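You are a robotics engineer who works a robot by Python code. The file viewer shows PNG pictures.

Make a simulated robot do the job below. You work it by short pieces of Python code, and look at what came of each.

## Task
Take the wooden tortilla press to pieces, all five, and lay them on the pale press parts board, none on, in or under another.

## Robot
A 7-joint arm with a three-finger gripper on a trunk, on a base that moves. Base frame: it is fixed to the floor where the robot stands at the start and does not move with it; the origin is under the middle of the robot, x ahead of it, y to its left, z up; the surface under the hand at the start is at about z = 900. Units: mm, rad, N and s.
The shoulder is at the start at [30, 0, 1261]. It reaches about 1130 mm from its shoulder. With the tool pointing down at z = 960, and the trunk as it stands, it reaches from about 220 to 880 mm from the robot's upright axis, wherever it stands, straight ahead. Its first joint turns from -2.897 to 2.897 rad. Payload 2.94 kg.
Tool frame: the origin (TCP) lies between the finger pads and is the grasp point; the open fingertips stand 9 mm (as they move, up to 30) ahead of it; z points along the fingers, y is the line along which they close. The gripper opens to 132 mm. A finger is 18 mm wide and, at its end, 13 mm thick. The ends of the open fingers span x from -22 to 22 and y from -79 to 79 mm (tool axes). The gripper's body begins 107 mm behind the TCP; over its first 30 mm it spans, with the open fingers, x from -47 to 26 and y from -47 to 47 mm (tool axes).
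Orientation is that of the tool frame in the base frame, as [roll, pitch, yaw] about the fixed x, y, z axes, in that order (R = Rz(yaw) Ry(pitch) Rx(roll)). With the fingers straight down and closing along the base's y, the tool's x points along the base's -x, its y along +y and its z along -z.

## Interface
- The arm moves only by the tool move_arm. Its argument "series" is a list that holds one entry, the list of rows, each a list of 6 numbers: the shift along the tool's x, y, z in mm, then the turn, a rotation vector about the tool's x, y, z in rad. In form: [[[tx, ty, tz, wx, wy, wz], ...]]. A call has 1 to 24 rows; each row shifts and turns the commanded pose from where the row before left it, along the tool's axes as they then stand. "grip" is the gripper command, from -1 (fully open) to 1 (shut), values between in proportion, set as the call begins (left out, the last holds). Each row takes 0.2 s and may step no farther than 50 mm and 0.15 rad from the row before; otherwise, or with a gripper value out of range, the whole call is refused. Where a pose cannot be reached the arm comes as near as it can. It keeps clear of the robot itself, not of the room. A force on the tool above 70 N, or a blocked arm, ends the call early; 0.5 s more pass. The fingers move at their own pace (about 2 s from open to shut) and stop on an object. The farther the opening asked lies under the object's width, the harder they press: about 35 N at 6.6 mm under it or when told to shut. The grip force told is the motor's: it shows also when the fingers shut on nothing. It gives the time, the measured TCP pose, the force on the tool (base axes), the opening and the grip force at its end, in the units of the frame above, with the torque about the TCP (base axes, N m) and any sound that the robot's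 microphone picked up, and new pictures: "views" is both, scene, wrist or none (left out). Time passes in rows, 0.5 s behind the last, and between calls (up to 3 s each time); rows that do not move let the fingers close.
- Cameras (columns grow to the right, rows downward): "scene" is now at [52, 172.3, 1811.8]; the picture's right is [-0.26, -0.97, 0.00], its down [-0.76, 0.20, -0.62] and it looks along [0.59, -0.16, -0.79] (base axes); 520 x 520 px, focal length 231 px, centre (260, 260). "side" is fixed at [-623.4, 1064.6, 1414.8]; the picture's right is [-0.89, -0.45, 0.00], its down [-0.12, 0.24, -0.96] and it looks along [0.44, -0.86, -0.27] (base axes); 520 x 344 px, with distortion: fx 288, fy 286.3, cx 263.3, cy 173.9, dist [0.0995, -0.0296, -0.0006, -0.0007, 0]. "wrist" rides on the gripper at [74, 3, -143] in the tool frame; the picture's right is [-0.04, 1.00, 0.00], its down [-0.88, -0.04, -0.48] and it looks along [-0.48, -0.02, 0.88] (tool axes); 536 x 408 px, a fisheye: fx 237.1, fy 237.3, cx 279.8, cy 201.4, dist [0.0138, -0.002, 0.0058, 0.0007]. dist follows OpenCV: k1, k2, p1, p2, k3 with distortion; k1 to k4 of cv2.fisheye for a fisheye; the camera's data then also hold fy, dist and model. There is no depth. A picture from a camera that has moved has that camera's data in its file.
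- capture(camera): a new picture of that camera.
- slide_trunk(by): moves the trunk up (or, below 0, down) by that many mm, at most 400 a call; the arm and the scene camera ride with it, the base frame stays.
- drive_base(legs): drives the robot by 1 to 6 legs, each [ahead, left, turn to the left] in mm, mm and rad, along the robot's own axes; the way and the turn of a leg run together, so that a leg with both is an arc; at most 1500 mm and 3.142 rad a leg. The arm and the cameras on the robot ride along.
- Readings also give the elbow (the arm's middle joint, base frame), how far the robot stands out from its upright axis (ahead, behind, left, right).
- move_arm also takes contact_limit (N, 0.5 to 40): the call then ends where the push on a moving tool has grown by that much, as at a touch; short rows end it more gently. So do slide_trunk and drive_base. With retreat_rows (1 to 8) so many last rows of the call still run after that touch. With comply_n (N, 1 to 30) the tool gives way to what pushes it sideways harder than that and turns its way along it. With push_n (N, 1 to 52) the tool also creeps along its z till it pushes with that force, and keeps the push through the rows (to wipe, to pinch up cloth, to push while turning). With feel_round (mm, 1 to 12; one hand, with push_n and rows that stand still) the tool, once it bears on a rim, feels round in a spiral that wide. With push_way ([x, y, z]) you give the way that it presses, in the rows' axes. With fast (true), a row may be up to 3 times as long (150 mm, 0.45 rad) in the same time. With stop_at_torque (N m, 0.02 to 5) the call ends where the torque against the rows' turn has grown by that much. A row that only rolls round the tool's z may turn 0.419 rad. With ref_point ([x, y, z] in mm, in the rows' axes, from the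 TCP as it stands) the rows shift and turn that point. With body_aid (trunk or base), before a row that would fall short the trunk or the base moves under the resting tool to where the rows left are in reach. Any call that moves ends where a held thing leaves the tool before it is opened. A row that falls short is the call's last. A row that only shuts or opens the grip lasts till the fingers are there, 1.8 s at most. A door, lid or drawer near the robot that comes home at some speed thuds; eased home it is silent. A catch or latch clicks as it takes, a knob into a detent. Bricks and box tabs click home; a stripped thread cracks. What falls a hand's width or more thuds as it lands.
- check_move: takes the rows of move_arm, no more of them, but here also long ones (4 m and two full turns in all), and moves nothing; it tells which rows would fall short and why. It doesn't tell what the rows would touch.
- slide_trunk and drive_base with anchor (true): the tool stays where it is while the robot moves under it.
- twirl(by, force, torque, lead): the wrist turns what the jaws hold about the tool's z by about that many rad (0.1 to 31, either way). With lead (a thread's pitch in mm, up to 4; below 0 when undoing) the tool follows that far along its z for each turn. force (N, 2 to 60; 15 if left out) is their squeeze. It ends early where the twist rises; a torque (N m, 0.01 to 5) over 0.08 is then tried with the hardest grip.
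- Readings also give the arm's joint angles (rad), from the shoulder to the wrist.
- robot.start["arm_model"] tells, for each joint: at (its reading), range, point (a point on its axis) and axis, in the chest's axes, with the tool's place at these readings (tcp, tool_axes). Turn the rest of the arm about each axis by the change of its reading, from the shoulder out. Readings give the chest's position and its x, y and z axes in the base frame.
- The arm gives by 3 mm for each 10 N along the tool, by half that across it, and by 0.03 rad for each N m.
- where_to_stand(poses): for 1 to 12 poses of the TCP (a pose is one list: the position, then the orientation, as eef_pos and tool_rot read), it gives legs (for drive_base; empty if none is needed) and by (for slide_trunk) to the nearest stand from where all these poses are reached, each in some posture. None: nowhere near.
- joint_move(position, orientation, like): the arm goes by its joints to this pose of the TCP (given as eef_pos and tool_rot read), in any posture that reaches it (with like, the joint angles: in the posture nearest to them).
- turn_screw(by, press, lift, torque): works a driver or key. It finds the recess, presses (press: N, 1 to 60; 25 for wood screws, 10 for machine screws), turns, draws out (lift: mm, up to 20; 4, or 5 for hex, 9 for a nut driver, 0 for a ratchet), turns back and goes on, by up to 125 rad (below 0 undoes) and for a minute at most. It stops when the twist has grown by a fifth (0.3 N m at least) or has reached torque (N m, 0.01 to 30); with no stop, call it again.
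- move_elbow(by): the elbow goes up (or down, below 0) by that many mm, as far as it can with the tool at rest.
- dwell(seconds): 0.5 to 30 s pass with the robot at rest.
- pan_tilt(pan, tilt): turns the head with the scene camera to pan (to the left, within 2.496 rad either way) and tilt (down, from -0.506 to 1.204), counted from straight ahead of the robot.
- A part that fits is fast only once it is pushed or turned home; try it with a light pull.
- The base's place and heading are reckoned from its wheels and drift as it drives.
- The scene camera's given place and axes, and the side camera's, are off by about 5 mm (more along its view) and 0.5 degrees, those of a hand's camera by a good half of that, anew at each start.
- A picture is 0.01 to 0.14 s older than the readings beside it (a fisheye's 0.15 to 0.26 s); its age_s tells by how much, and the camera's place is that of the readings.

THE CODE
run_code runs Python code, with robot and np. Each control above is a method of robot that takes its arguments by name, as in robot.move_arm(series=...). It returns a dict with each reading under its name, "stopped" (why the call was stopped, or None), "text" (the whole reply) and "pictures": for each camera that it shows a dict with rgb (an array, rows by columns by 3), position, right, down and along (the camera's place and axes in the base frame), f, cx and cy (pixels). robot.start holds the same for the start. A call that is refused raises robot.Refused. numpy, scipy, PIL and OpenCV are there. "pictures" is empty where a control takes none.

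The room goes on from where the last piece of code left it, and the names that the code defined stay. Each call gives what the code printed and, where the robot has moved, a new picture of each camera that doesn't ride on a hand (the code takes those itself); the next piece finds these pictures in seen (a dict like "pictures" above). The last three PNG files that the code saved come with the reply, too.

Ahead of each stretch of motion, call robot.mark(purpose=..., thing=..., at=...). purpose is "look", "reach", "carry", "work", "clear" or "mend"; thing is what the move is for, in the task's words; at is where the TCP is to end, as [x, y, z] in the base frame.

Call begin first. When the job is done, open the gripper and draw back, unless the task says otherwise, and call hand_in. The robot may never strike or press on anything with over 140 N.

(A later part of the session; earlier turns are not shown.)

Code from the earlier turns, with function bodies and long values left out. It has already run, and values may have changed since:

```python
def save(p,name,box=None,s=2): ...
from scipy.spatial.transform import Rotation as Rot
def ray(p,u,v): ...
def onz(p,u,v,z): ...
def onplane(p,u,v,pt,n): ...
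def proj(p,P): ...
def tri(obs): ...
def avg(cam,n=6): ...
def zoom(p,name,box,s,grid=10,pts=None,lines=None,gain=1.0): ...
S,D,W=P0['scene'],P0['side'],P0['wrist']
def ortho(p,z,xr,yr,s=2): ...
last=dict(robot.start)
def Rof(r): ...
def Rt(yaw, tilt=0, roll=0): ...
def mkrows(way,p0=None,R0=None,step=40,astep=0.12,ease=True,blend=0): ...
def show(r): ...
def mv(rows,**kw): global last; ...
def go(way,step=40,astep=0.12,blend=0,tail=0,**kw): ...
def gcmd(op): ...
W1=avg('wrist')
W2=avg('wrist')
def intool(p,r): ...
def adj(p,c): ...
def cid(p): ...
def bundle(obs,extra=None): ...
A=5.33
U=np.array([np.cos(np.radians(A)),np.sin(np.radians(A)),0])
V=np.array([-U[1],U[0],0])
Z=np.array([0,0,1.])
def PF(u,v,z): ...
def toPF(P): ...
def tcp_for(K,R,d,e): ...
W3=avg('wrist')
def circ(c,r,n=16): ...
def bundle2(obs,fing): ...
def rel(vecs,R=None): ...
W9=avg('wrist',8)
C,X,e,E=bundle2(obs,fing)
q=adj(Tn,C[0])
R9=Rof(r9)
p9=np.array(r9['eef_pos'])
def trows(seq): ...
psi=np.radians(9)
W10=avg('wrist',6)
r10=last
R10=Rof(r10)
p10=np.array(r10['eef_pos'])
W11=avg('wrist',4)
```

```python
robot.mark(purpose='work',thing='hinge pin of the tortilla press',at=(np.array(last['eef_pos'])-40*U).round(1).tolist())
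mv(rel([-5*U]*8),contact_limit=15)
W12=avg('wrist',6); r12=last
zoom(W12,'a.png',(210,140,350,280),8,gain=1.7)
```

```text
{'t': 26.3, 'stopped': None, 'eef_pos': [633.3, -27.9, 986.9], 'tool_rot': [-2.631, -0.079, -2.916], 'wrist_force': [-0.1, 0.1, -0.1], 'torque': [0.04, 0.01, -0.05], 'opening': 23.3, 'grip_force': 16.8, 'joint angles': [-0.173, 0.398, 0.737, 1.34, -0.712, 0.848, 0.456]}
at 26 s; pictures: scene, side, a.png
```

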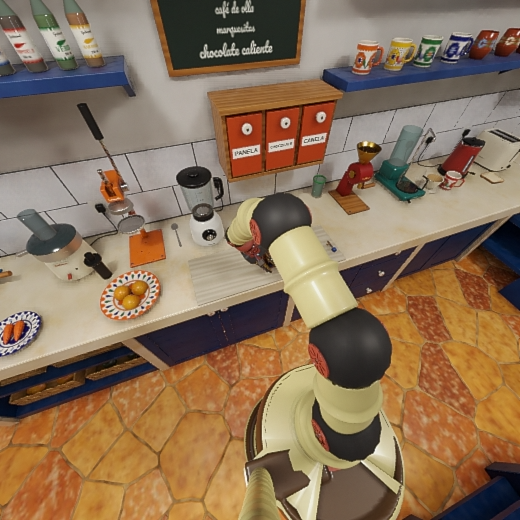

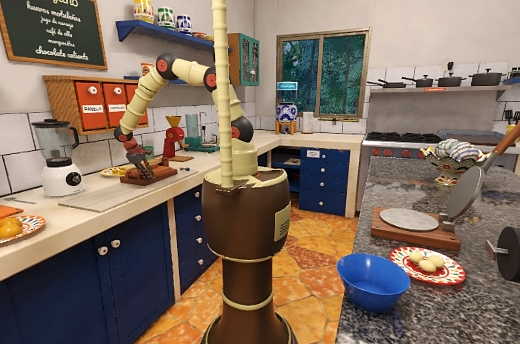

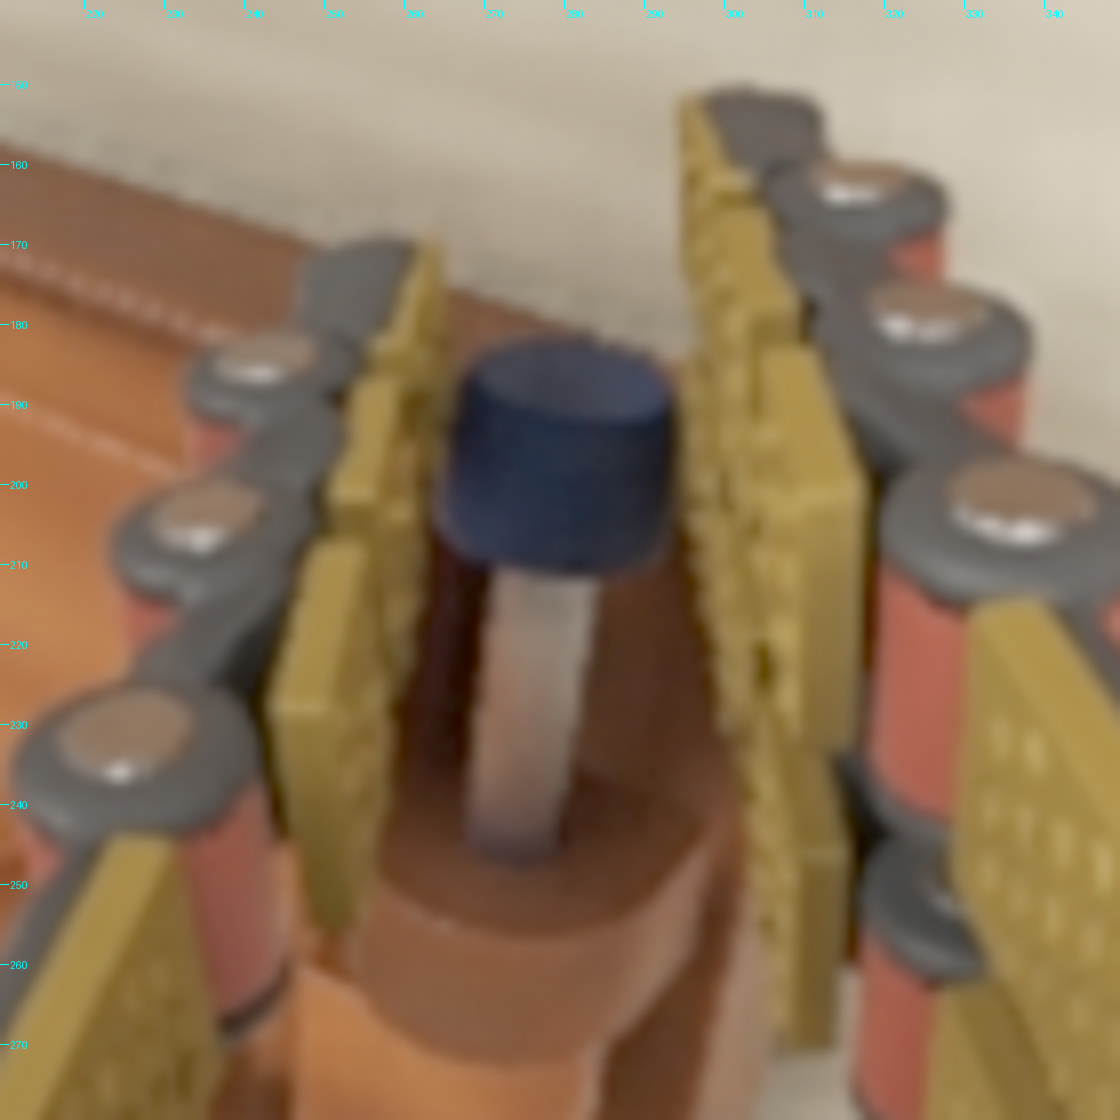

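```python
Kt2=onplane(q,279,196.8,[0,0,26],[0,0,1]); K2=np.array(last['eef_pos'])+Rof(last)@Kt2; print(Kt2,toPF(K2))
K2=PF(toPF(K2)[0],-23.2,963.8)
RV=Rt(A)
G2=tcp_for(K2,RV,7,0)
robot.mark(purpose='reach',thing='hinge pin of the tortilla press',at=G2.round(1).tolist())
mv([[0]*6],grip=gcmd(37))
go([(G2,RV)],astep=0.13)
W13=avg('wrist',6); r13=last
print(toPF(last['eef_pos']),toPF(G2))
zoom(W13,'a.png',(210,140,350,280),8,gain=1.7)
```

```text
[-13.49226829  -1.81982964  26.        ] [-10.39883042 -22.93148251 964.10870316]
{'t': 27.3, 'stopped': None, 'eef_pos': [633.5, -27.1, 987.1], 'tool_rot': [-2.64, -0.077, -2.914], 'wrist_force': [0.4, 0.2, -0.2], 'torque': [0.0, -0.04, -0.03], 'opening': 37.2, 'grip_force': 0.0, 'joint angles': [-0.169, 0.396, 0.735, 1.342, -0.705, 0.843, 0.449]}
  > mean force: [0.01, 0.0, -0.12]
{'t': 29.1, 'stopped': None, 'eef_pos': [648.9, -40.8, 988.0], 'tool_rot': [-3.137, -0.002, -3.049], 'wrist_force': [-0.2, -0.3, 0.2], 'torque': [-0.02, -0.01, 0.03], 'opening': 37.2, 'grip_force': 0.0, 'joint angles': [0.065, 0.419, 0.639, 1.349, -0.007, 0.731, -0.154]}
[ -9.58121081 -24.60694454 988.        ] [-10.39883042 -23.2        986.8       ]
at 29 s; pictures: scene, side, a.png
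```

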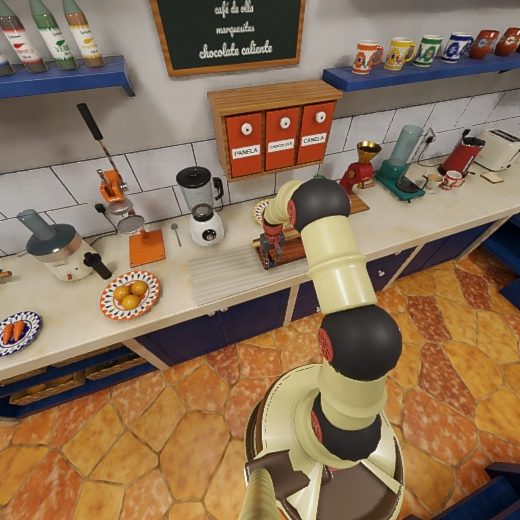

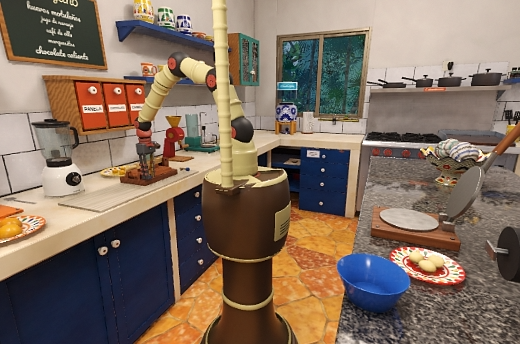

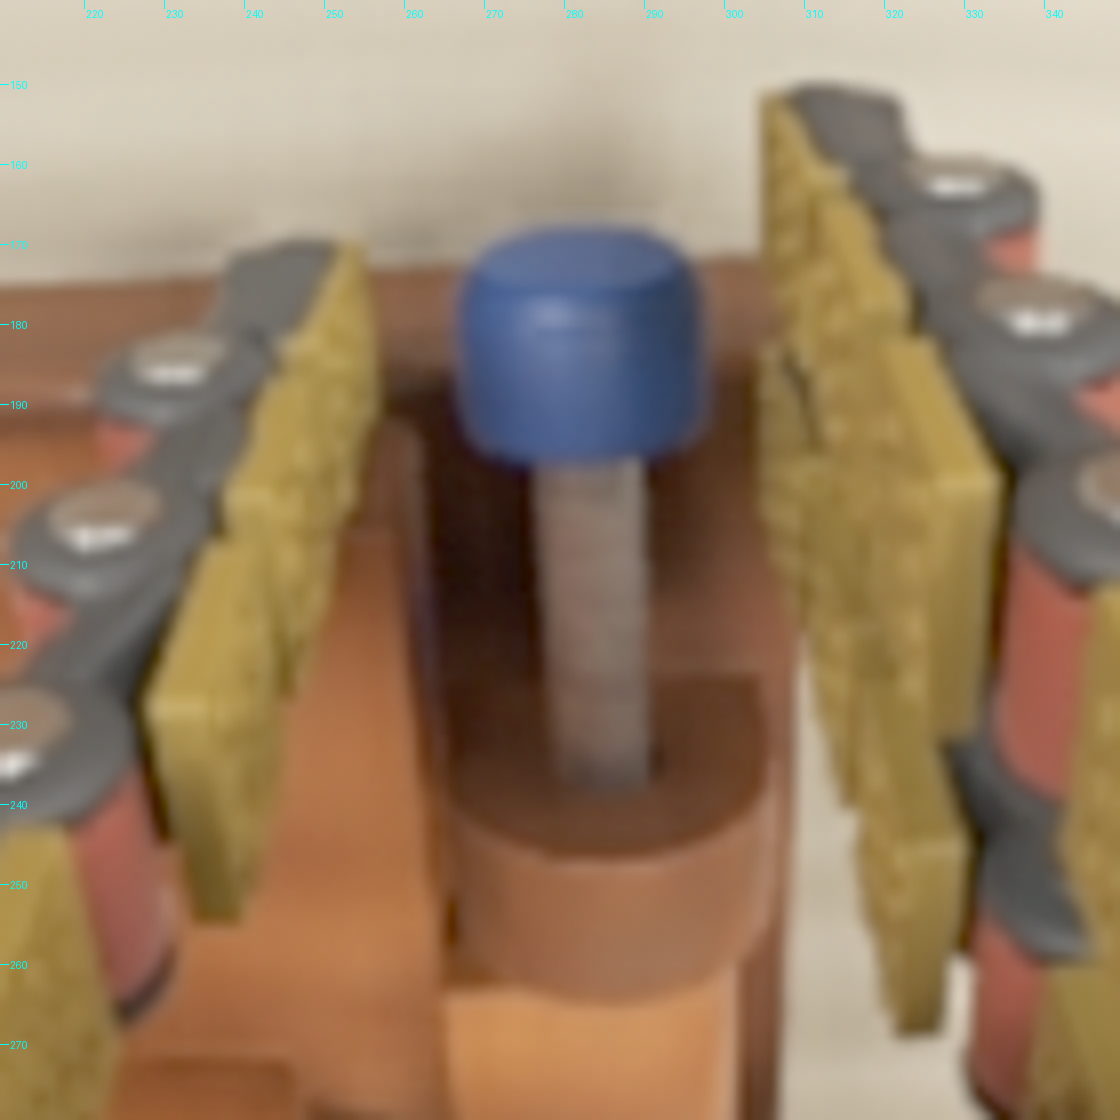

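```python
k=onplane(q,282,182.6,[0,0,24],[0,0,1]); print(k)
mv([[float(k[0]),float(k[1]+0.4),0.8,0,0,0],[0]*6,[0]*6,[0]*6],grip=gcmd(16))
assert 21<last['opening']<26 and np.linalg.norm(last['wrist_force'])<6
robot.mark(purpose='work',thing='hinge pin of the tortilla press',at=(np.array(last['eef_pos'])-72*U).round(1).tolist())
mv(rel([-5*U,-9*U,-12*U,-14*U,-14*U,-12*U,-6*U],RV))
W14=avg('wrist',6); r14=last
zoom(W14,'a.png',(210,150,350,330),6,gain=1.5)
zoom(avg('side',4),'b.png',(100,150,190,200),11,gain=1.3)
```

```text
[-0.61884548  1.00318761 24.        ]
{'t': 29.9, 'stopped': None, 'eef_pos': [649.0, -39.7, 986.8], 'tool_rot': [-3.137, -0.002, -3.049], 'wrist_force': [0.1, 1.2, -1.0], 'torque': [0.02, 0.0, -0.01], 'opening': 23.1, 'grip_force': 22.3, 'joint angles': [0.063, 0.422, 0.639, 1.347, -0.009, 0.731, -0.15]}
  > mean force: [-0.03, 0.05, 0.35]
{'t': 31.6, 'stopped': None, 'eef_pos': [576.8, -47.7, 987.9], 'tool_rot': [-3.137, -0.002, -3.049], 'wrist_force': [-0.8, 0.0, -0.3], 'torque': [0.02, 0.01, -0.02], 'opening': 23.1, 'grip_force': 34.3, 'joint angles': [0.082, 0.264, 0.714, 1.534, -0.01, 0.63, -0.169]}
at 32 s; pictures: scene, side, a.png, b.png
```

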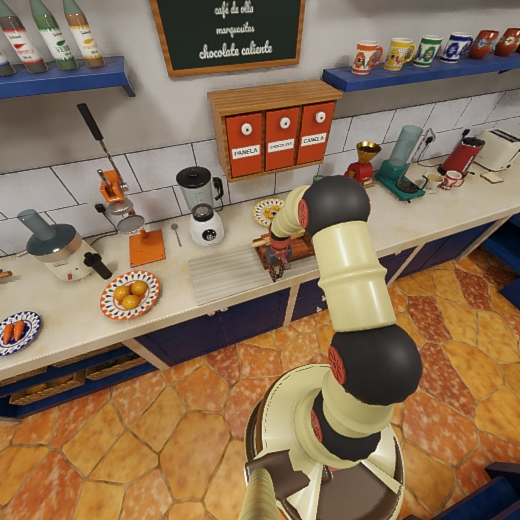

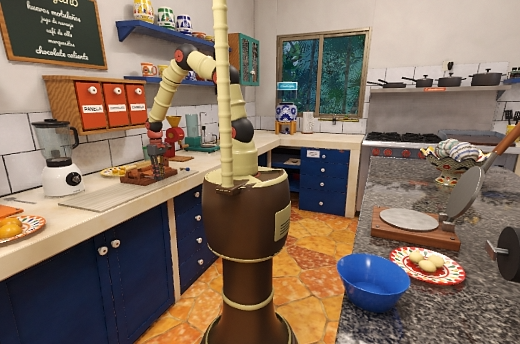

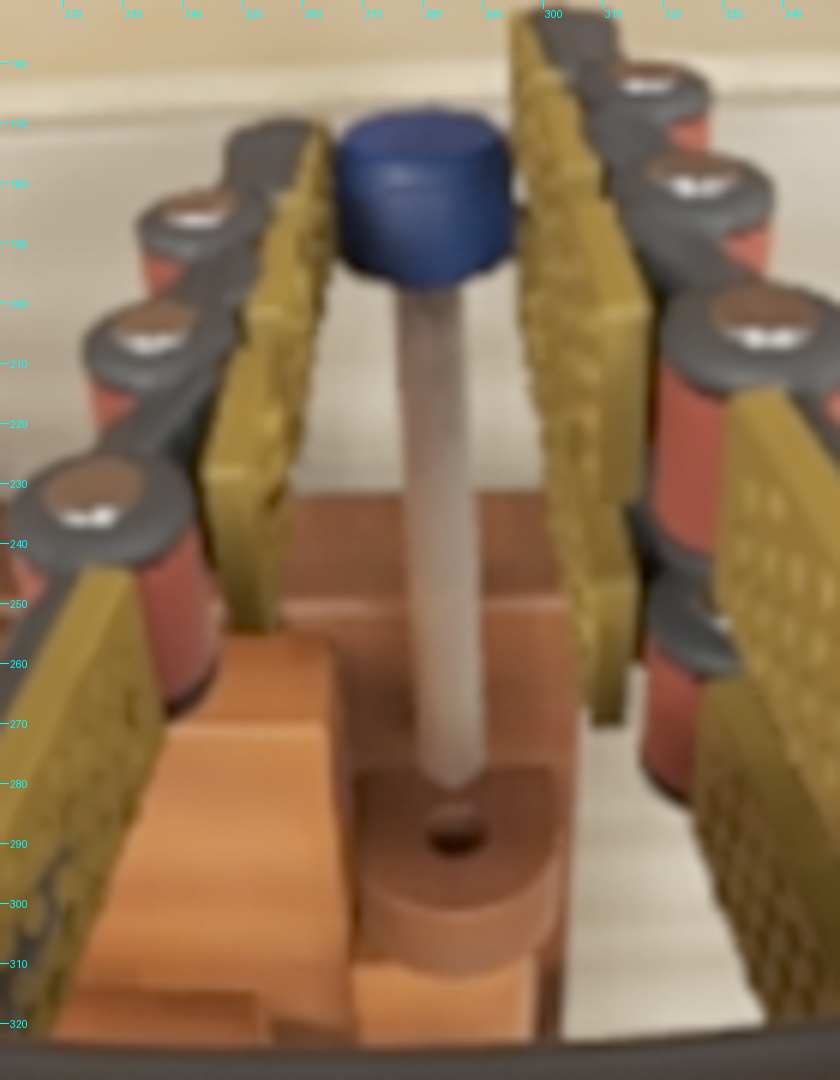

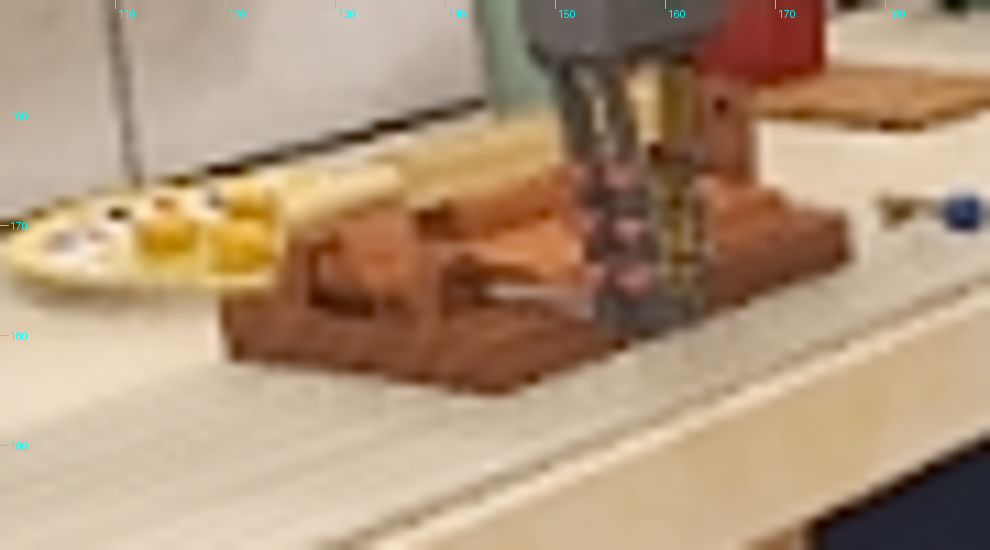

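```python
Kt3=onplane(q,280.2,182.5,[0,0,23],[0,0,1]); tip=onplane(q,284.7,277.5,[0,0,23],[0,0,1]); print(Kt3,tip)
Kp=PF(-10,-319.8,925)
Gp=Kp-RV@Kt3
robot.mark(purpose='carry',thing='hinge pin of the tortilla press',at=Gp.round(1).tolist())
p=np.array(last['eef_pos']); u0,v0,z0=toPF(p)
go([(PF(u0,v0,z0+34),RV),(PF(u0+6,-290,z0+32),RV),(PF(-30,-319.8,990),RV),(Gp+16*Z,RV)],blend=18,step=38)
W15=avg('wrist',6); r15=last
Kw=np.array(last['eef_pos'])+Rof(last)@Kt3; print(toPF(Kw), toPF(np.array(last['eef_pos'])+Rof(last)@tip))
zoom(adj(W15,C[0]),'a.png',(200,150,350,310),6,gain=1.3,pts=[PF(76.5,-328.3,922),PF(76.5,-311.3,922)])
```

```text
[-0.0412242  -0.32715606 23.        ] [-100.33372215   -0.11124893   23.        ]
{'t': 35.1, 'stopped': None, 'eef_pos': [676.8, -329.8, 964.2], 'tool_rot': [3.136, 0.002, -3.047], 'wrist_force': [0.3, -0.4, -1.1], 'torque': [-0.01, 0.02, 0.0], 'opening': 23.1, 'grip_force': 34.3, 'joint angles': [0.476, 0.728, 0.494, 1.035, 0.007, 0.881, -0.574]}
[  -8.56007622 -315.14743402  941.19865848] [  91.73175743 -314.77441224  941.40045083]
at 35 s; pictures: scene, side, a.png
```

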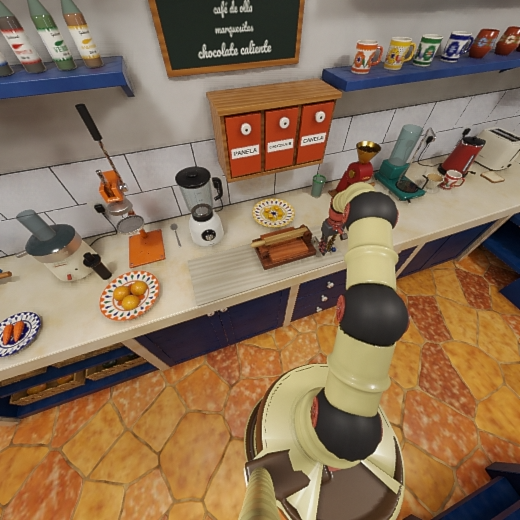

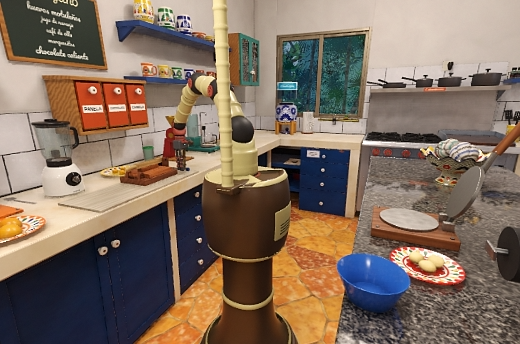

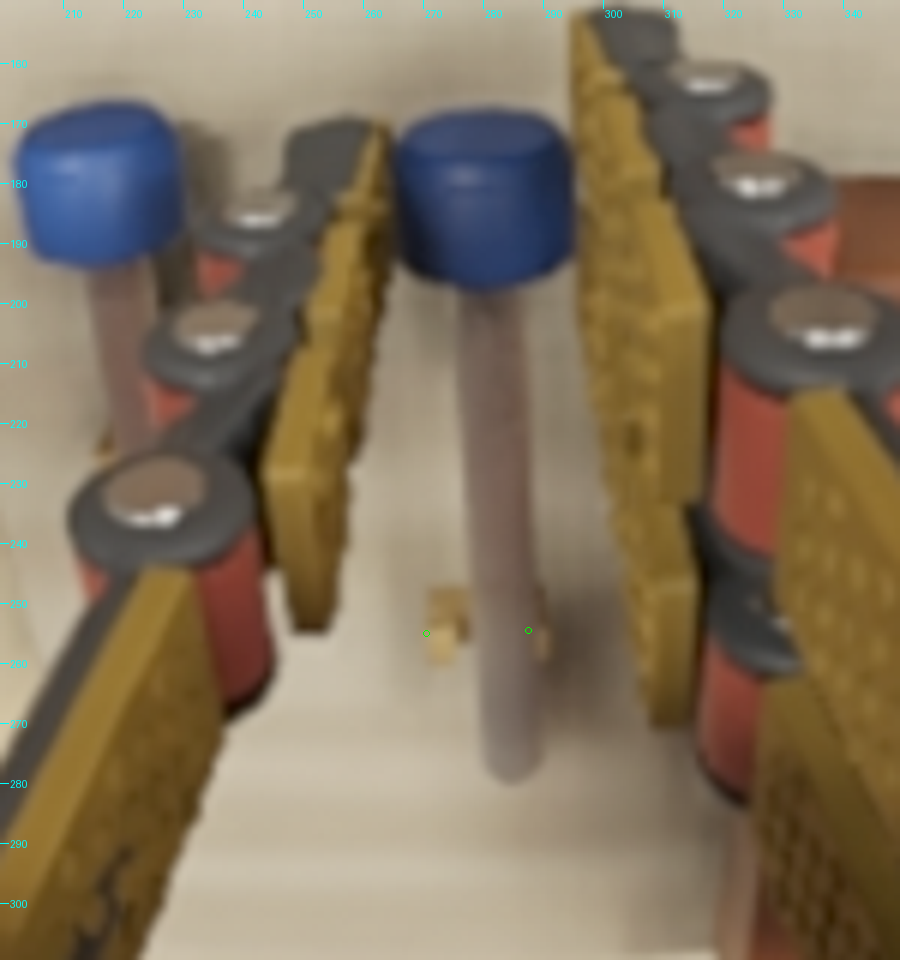

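```python
mv(rel([-2.6*V-4*Z,-5*Z,-4*Z,-2.5*Z,-2*Z,-2*Z,-1.5*Z]),contact_limit=3)
W16=avg('wrist',4); r16=last
print(toPF(np.array(last['eef_pos'])+Rof(last)@Kt3))
zoom(W16,'a.png',(190,150,350,310),6,gain=1.3)
```

```text
{'t': 36.8, 'stopped': "stopped in row 6: the force on the tool changed by as much as was asked; the commanded pose now lies on the row's line, as far along as the tool got", 'eef_pos': [678.2, -334.5, 948.6], 'tool_rot': [3.136, 0.002, -3.047], 'wrist_force': [0.2, -0.6, 0.1], 'torque': [-0.02, 0.01, 0.0], 'opening': 23.1, 'grip_force': 34.1, 'joint angles': [0.478, 0.757, 0.492, 1.016, 0.007, 0.873, -0.578]}
  > stopped in row 6: the force on the tool changed by as much as was asked; the commanded pose now lies on the row's line, as far along as the tool got
[  -7.60272164 -319.95716085  925.59865848]
at 37 s; pictures: scene, side, a.png
```

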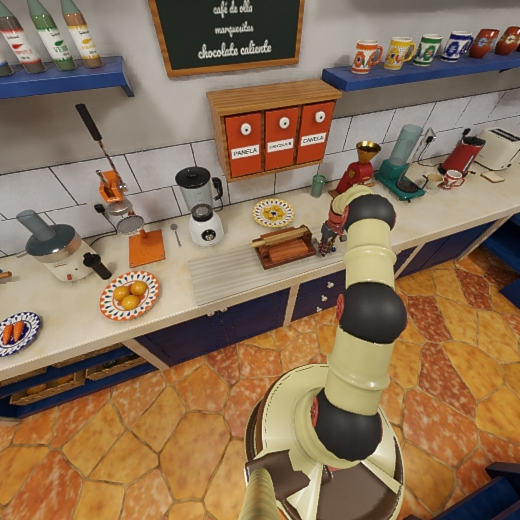

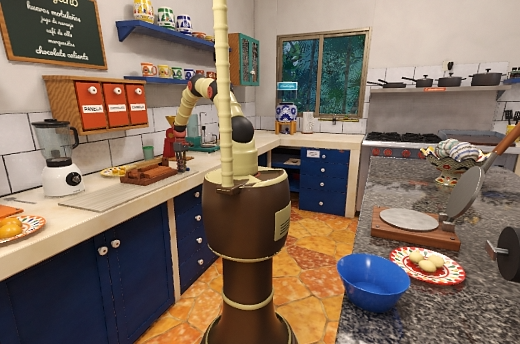

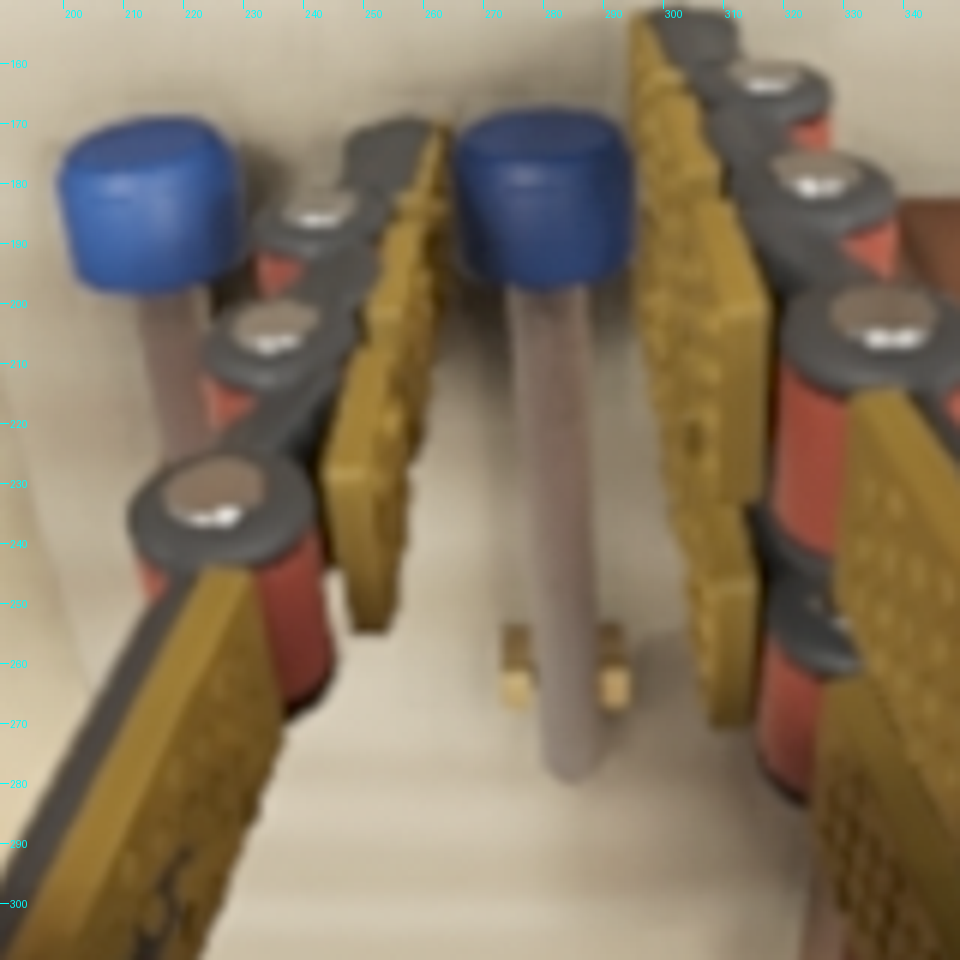

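```python
p=np.array(last['eef_pos'])
robot.mark(purpose='clear',thing='hinge pin of the tortilla press',at=(p+45*Z).round(1).tolist())
mv([[0]*6],grip=gcmd(35))
RL=Rt(A+90)
pre=PF(90,-122,1082)
way=[(p+50*Z,RV),(PF(15,-290,1075),Rt(A+22)),(PF(70,-160,1095),Rt(A+75)),(pre,RL)]
rows=mkrows(way,blend=20,step=42,astep=0.135)
print(len(rows),robot.check_move(series=[rows+mkrows([(PF(90,-122,1000),None),(PF(82,165,968),None),(PF(-42,45,950),None)],p0=pre,R0=RL,step=400,ease=False)])['text'])
robot.mark(purpose='reach',thing='lever of the tortilla press',at=PF(90,-122,1031).round(1).tolist())
mv(rows)
W17=avg('wrist',8); r17=last
zoom(W17,'a.png',(0,0,536,408),2,grid=50)
zoom(W17,'b.png',(180,50,390,320),4,gain=1.3)
zoom(avg('side',4),'c.png',(105,135,210,195),10,gain=1.3)
```

```text
{'t': 37.8, 'stopped': None, 'eef_pos': [677.7, -334.5, 948.2], 'tool_rot': [3.136, 0.002, -3.047], 'wrist_force': [-0.8, 0.7, -0.2], 'torque': [0.02, 0.0, -0.02], 'opening': 35.3, 'grip_force': 0.1, 'joint angles': [0.48, 0.759, 0.492, 1.016, 0.007, 0.873, -0.578]}
  > mean force: [0.2, -0.08, 0.24]
15 every row is in reach
{'t': 41.3, 'stopped': None, 'eef_pos': [758.7, -127.3, 1083.8], 'tool_rot': [3.139, -0.004, -1.477], 'wrist_force': [0.0, 0.8, -0.3], 'torque': [0.01, 0.01, -0.04], 'opening': 35.3, 'grip_force': 0.0, 'joint angles': [0.173, 0.646, 0.4, 1.021, -0.002, 1.072, -1.838]}
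at 41 s; pictures: scene, side, a.png, b.png, c.png
```

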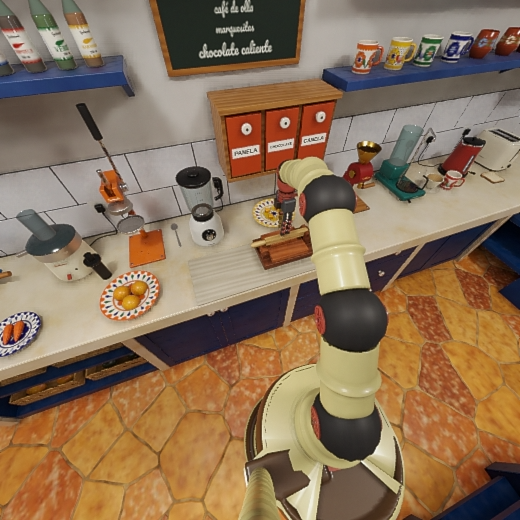

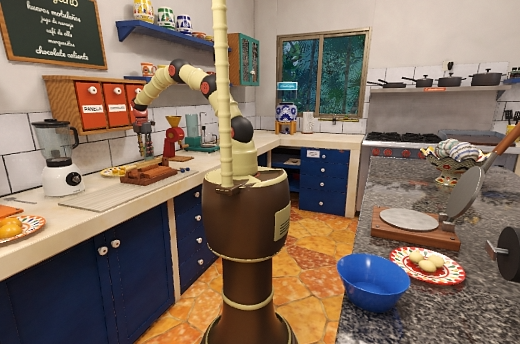

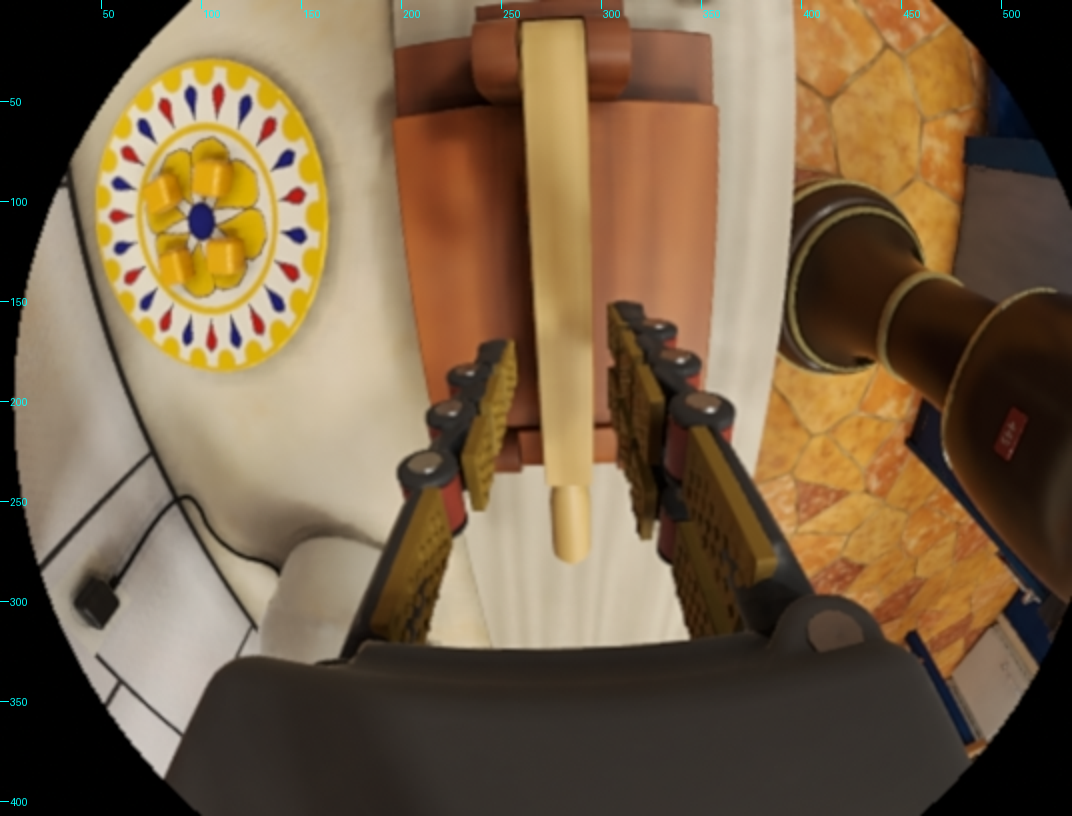

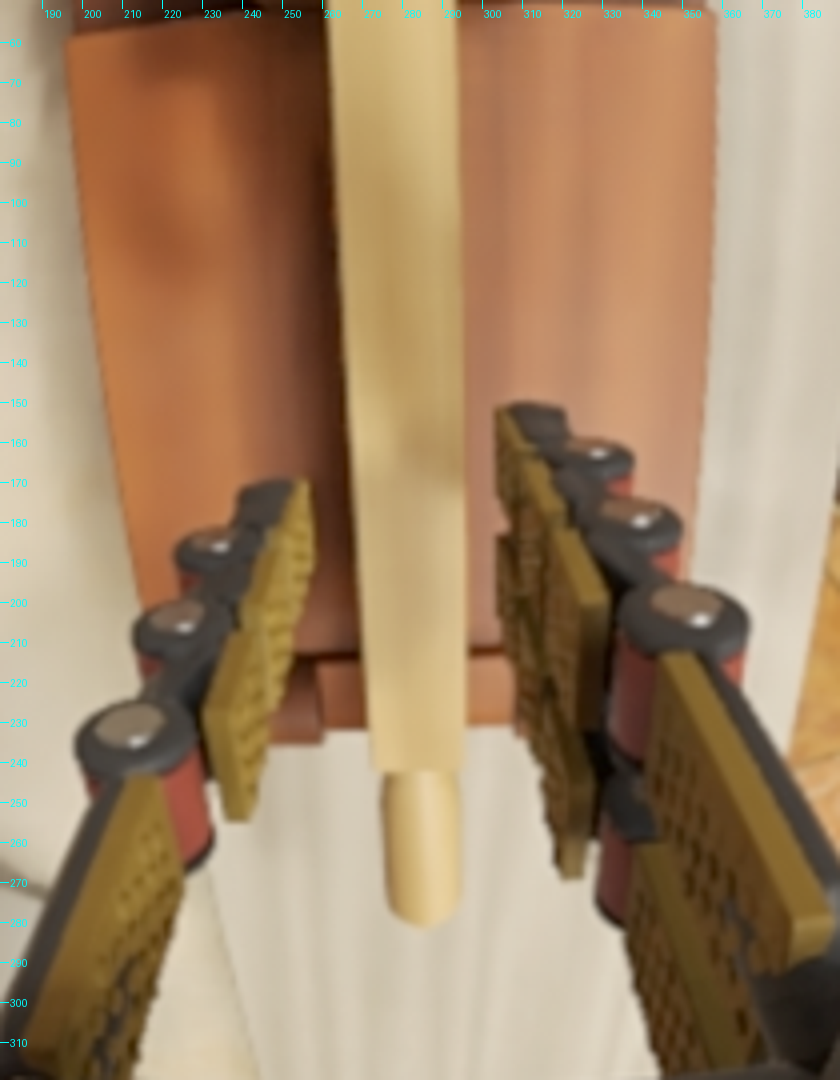

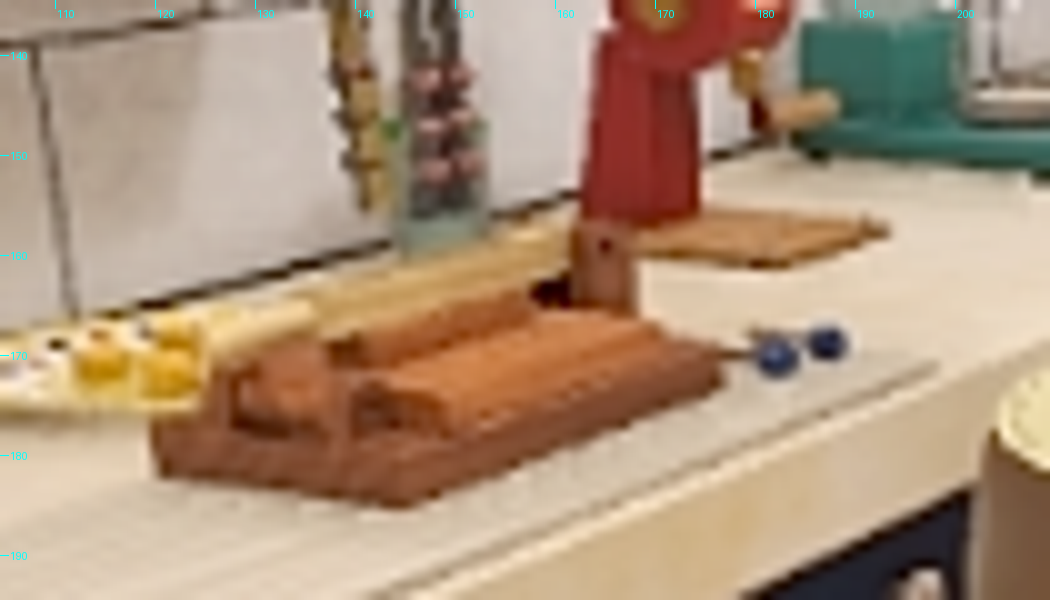

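```python
Wa=adj(W17,C[0])
for z in (1022,1026):
    print(z)
    for nm,u,v in [('far end L',259.7,11),('near end',292,9),('far',262.5,100),('near',294.7,100),('far',268,180),('near',295.7,180),('far',272.3,242),('near',295.7,242)]: print(nm,toPF(onz(Wa,u,v,z)).round(1))
print('tip',toPF(onz(Wa,285,281,1011)).round(1))
for nm,u,v in [('lid fr',196,59.5),('lid nr',358.5,53)]: print(nm,toPF(onz(Wa,u,v,969)).round(1))
print('base fr',toPF(onz(Wa,196.5,25,946)).round(1),'board far',toPF(onz(Wa,244,320,913)).round(1),toPF(onz(Wa,231,270,913)).round(1),toPF(onz(Wa,195,5,913)).round(1))
print(toPF(last['eef_pos']))
print(toPF(tri([(Wa,272.3,242),(adj(W1,C[0]),315,245),(adj(W2,C[0]),432.5,211.5),(adj(W,C[0]),226,245)])[0]),toPF(tri([(Wa,295.7,242),(adj(W1,C[0]),315.3,230.7),(adj(W2,C[0]),437.5,198),(adj(W3,C[0]),458,187)])[0]))
for k in ['lever_bot_near','lever_top_near','lever_tip']: print(k,toPF(X[k]).round(1))
```

```text
1022
far end L [ 100.4 -255.4 1022. ]
near end [  75.1 -255.9 1022. ]
far [ 102.  -179.9 1022. ]
near [  75.8 -178.7 1022. ]
far [ 101.8 -108.2 1022. ]
near [  76.5 -107.1 1022. ]
far [ 102.   -37.3 1022. ]
near [  77.2  -36.1 1022. ]
1026
far end L [ 100.2 -254.1 1026. ]
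near end [  75.3 -254.6 1026. ]
far [ 101.8 -180.1 1026. ]
near [  76. -179. 1026.]
far [ 101.5 -109.9 1026. ]
near [  76.8 -108.8 1026. ]
far [ 101.7  -40.4 1026. ]
near [  77.4  -39.3 1026. ]
tip [  90.5   35.9 1011. ]
lid fr [ 172.6 -227.8  969. ]
lid nr [   4.3 -227.1  969. ]
base fr [ 176.9 -272.8  946. ] board far [188.8 275.3 913. ] [189.2 110.4 913. ] [ 188.3 -311.3  913. ]
[  91.7088832  -120.93247001 1083.8       ]
[ 102.60624247  -34.27003546 1019.8       ] [  77.50736179  -35.24275773 1021.4       ]
lever_bot_near [ 76.9 -34.3 995.2]
lever_top_near [  78.5  -34.  1019.7]
lever_tip [  86.6   36.8 1012.6]
at 41 s; pictures: none, as the robot has not moved
```

```python
go([(PF(89.2,-122,1032),RL)],step=22,grip=gcmd(48))
mv([[0]*6,[0]*6],grip=gcmd(16))
assert 22<last['opening']<28, 'grip'
robot.mark(purpose='carry',thing='lever of the tortilla press',at=PF(-41,50,950).round(1).tolist())
mv(rel([5*Z,10*Z,15*Z,15*Z],RL))
W18=avg('wrist',6); r18=last
zoom(W18,'a.png',(0,0,536,408),2,grid=50)
zoom(avg('side',4),'c.png',(105,135,210,195),10,gain=1.3)
```

```text
{'t': 43.2, 'stopped': None, 'eef_pos': [755.9, -129.9, 1029.9], 'tool_rot': [3.137, -0.004, -1.477], 'wrist_force': [-0.9, 0.1, 0.3], 'torque': [0.0, -0.01, -0.01], 'opening': 48.5, 'grip_force': 0.1, 'joint angles': [0.178, 0.688, 0.433, 1.026, -0.002, 0.993, -1.841]}
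{'t': 44.6, 'stopped': None, 'eef_pos': [755.5, -129.6, 1030.1], 'tool_rot': [-3.14, -0.005, -1.477], 'wrist_force': [0.9, -0.5, -0.3], 'torque': [0.02, -0.02, 0.02], 'opening': 24.7, 'grip_force': 29.0, 'joint angles': [0.178, 0.679, 0.438, 1.035, -0.003, 0.979, -1.841]}
  > mean force: [0.35, -0.05, 0.12]
{'t': 45.9, 'stopped': None, 'eef_pos': [754.5, -129.2, 1075.3], 'tool_rot': [-3.141, -0.005, -1.477], 'wrist_force': [0.2, -0.9, -0.6], 'torque': [0.0, -0.02, -0.01], 'opening': 24.7, 'grip_force': 28.9, 'joint angles': [0.178, 0.635, 0.41, 1.04, -0.003, 1.045, -1.841]}
at 46 s; pictures: scene, side, a.png, c.png
```

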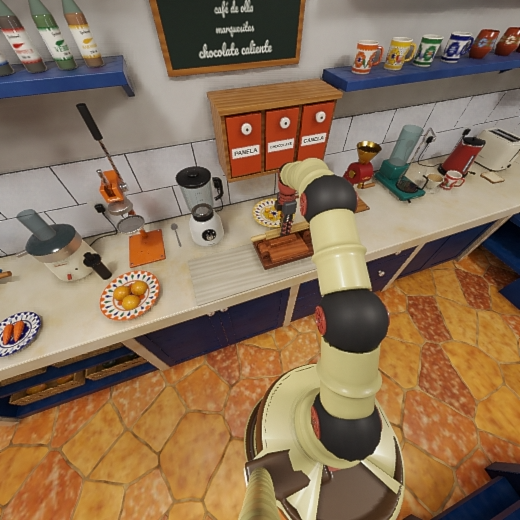

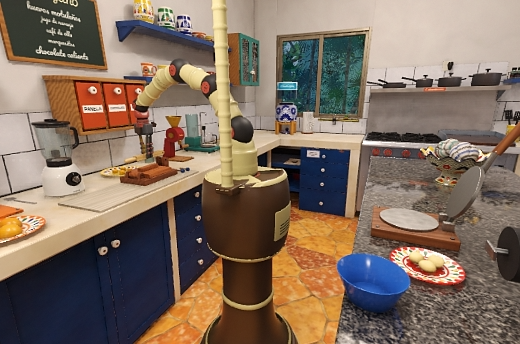

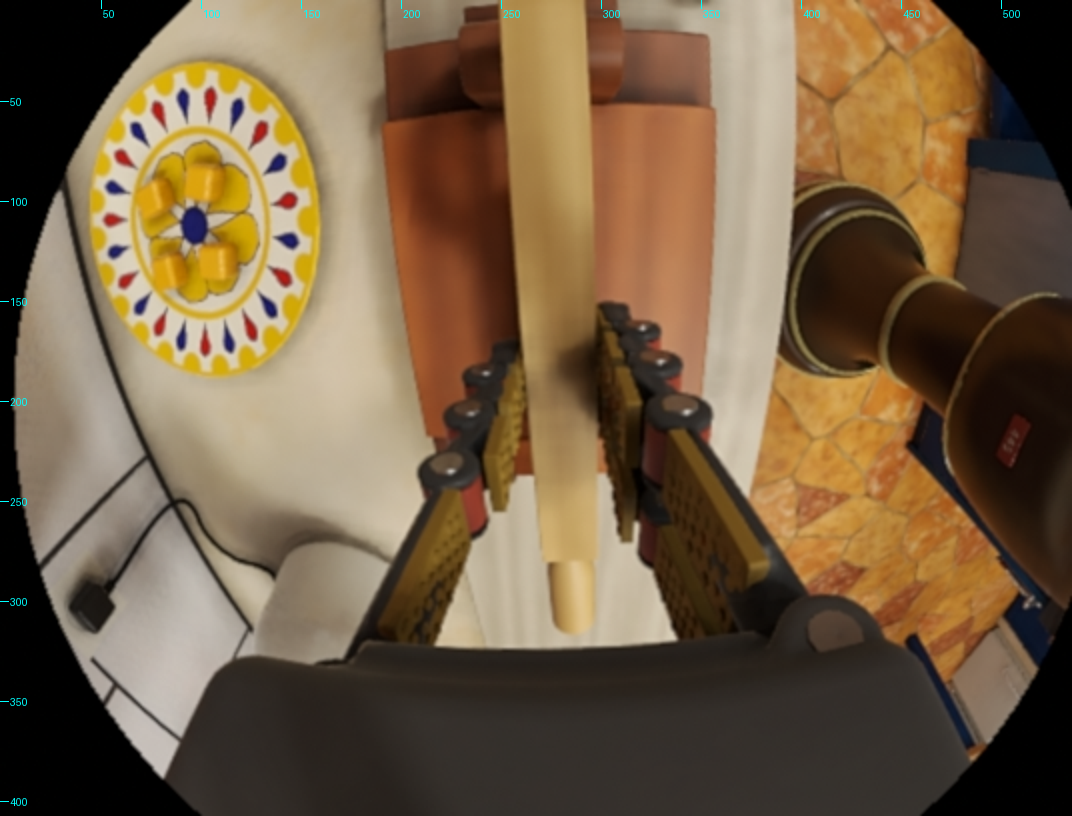

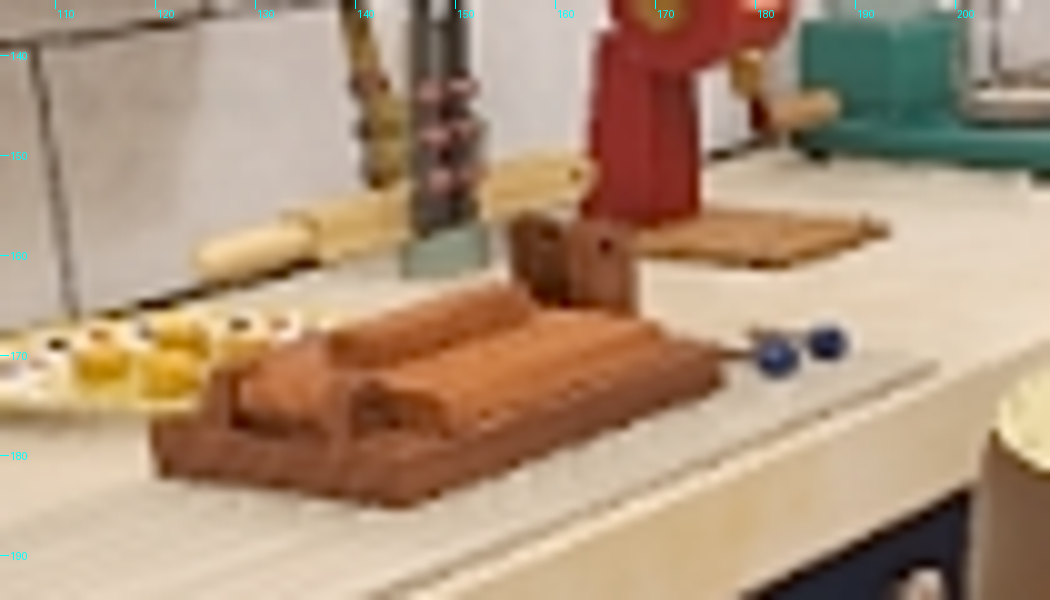

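```python
go([(PF(-25,30,1062),RL),(PF(-39,50,1010),RL),(PF(-39,50,958),RL)],blend=25,step=40)
print(toPF(last['eef_pos']))
mv(rel([-4*Z,-3*Z,-2*Z,-2*Z,-2*Z,-2*Z,-2*Z],RL),contact_limit=4)
print(toPF(last['eef_pos']))
W19=avg('wrist',4); r19=last
zoom(W19,'a.png',(0,0,536,408),2,grid=50)
zoom(avg('side',4),'c.png',(85,145,210,215),8,gain=1.3)
```

```text
{'t': 48.6, 'stopped': None, 'eef_pos': [613.2, 32.5, 958.6], 'tool_rot': [-3.14, 0.003, -1.476], 'wrist_force': [0.1, 0.1, -1.8], 'torque': [-0.01, 0.04, -0.02], 'opening': 24.7, 'grip_force': 28.9, 'joint angles': [-0.051, 0.387, 0.681, 1.443, 0.007, 0.623, -1.618]}
[-38.31787219  51.69236275 958.6       ]
{'t': 50.4, 'stopped': "stopped in row 6: the force on the tool changed by as much as was asked; the commanded pose now lies on the row's line, as far along as the tool got", 'eef_pos': [612.7, 30.3, 947.0], 'tool_rot': [-3.138, -0.003, -1.477], 'wrist_force': [0.2, -0.2, -0.1], 'torque': [-0.18, -0.08, 0.01], 'opening': 24.7, 'grip_force': 29.3, 'joint angles': [-0.052, 0.405, 0.688, 1.438, -0.002, 0.606, -1.611]}
  > stopped in row 6: the force on the tool changed by as much as was asked; the commanded pose now lies on the row's line, as far along as the tool got
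[-39.02007255  49.54832108 947.        ]
at 50 s; pictures: scene, side, a.png, c.png
```

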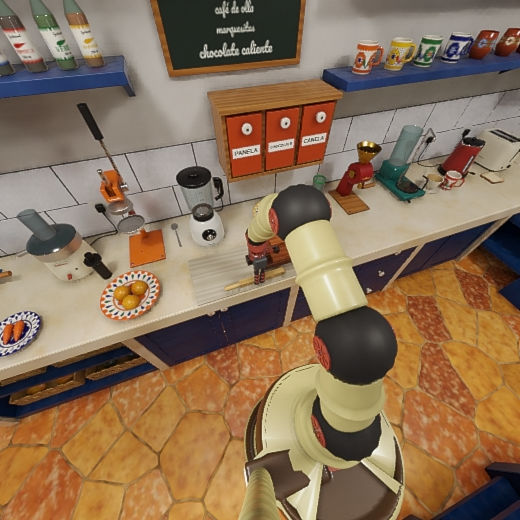

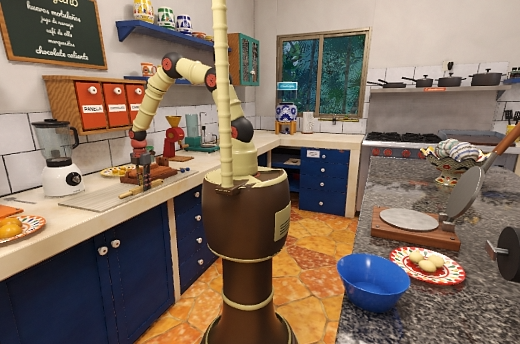

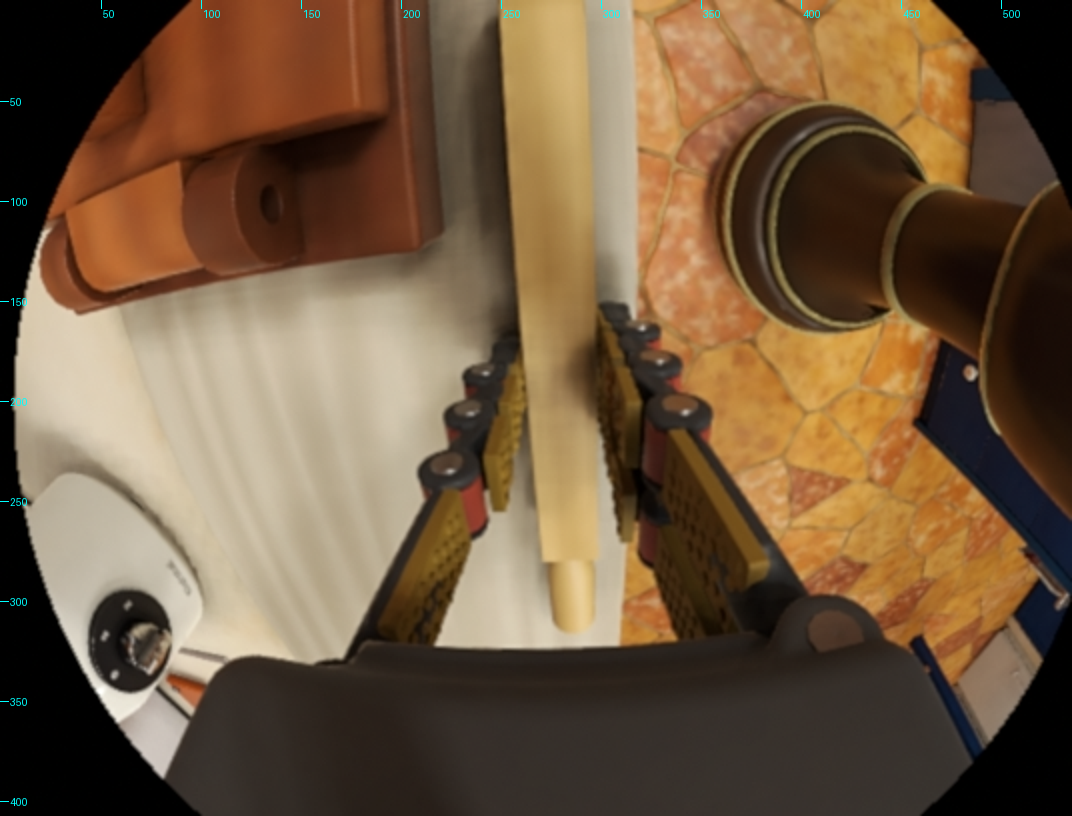

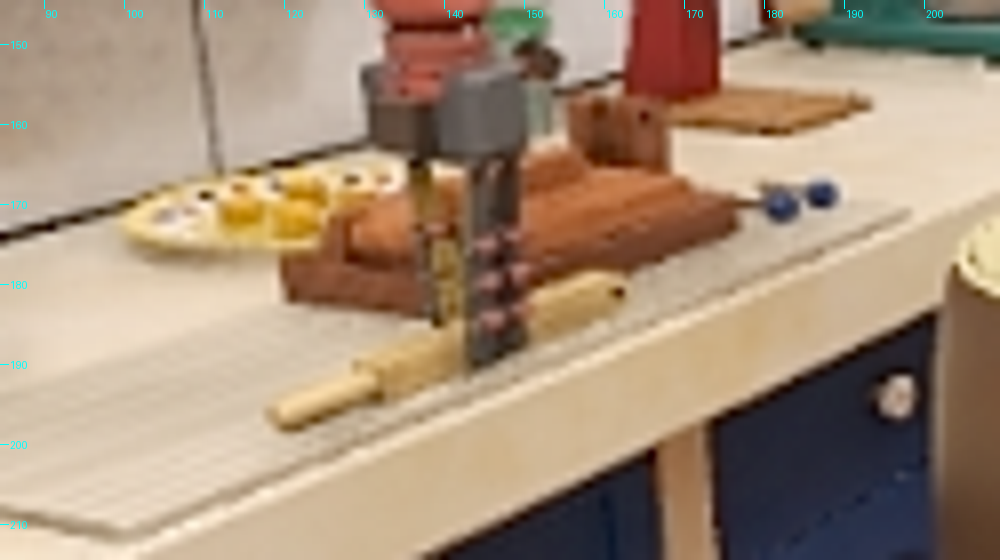

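```python
p=np.array(last['eef_pos'])
robot.mark(purpose='clear',thing='lever of the tortilla press',at=(p+60*Z).round(1).tolist())
mv([[0]*6],grip=gcmd(50))
robot.mark(purpose='reach',thing='lid of the tortilla press',at=PF(89,-126,1004).round(1).tolist())
go([(p+70*Z,RL),(PF(0,0,1058),RL),(PF(80,-115,1062),RL),(PF(89,-126,1045),RL)],blend=20,step=42)
W20=avg('wrist',6); r20=last
zoom(W20,'a.png',(0,0,536,408),2,grid=50)
zoom(W20,'b.png',(190,50,380,300),4,gain=1.5)
zoom(avg('side',4),'c.png',(85,145,210,215),8,gain=1.3)
print(toPF(last['eef_pos']))
```

```text
{'t': 51.4, 'stopped': None, 'eef_pos': [612.4, 30.5, 947.3], 'tool_rot': [-3.14, 0.005, -1.476], 'wrist_force': [0.2, 0.3, -0.4], 'torque': [0.01, 0.04, 0.01], 'opening': 49.7, 'grip_force': 0.1, 'joint angles': [-0.049, 0.401, 0.688, 1.44, 0.012, 0.604, -1.625]}
  > mean force: [-0.08, 0.1, 0.26]
{'t': 54.4, 'stopped': None, 'eef_pos': [757.6, -133.6, 1043.6], 'tool_rot': [-3.14, -0.004, -1.475], 'wrist_force': [-0.4, 0.8, -0.4], 'torque': [-0.03, -0.01, -0.05], 'opening': 49.7, 'grip_force': 0.0, 'joint angles': [0.183, 0.677, 0.421, 1.03, -0.002, 1.005, -1.847]}
[  90.02842019 -127.10304891 1043.6       ]
at 54 s; pictures: scene, side, a.png, b.png, c.png
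```

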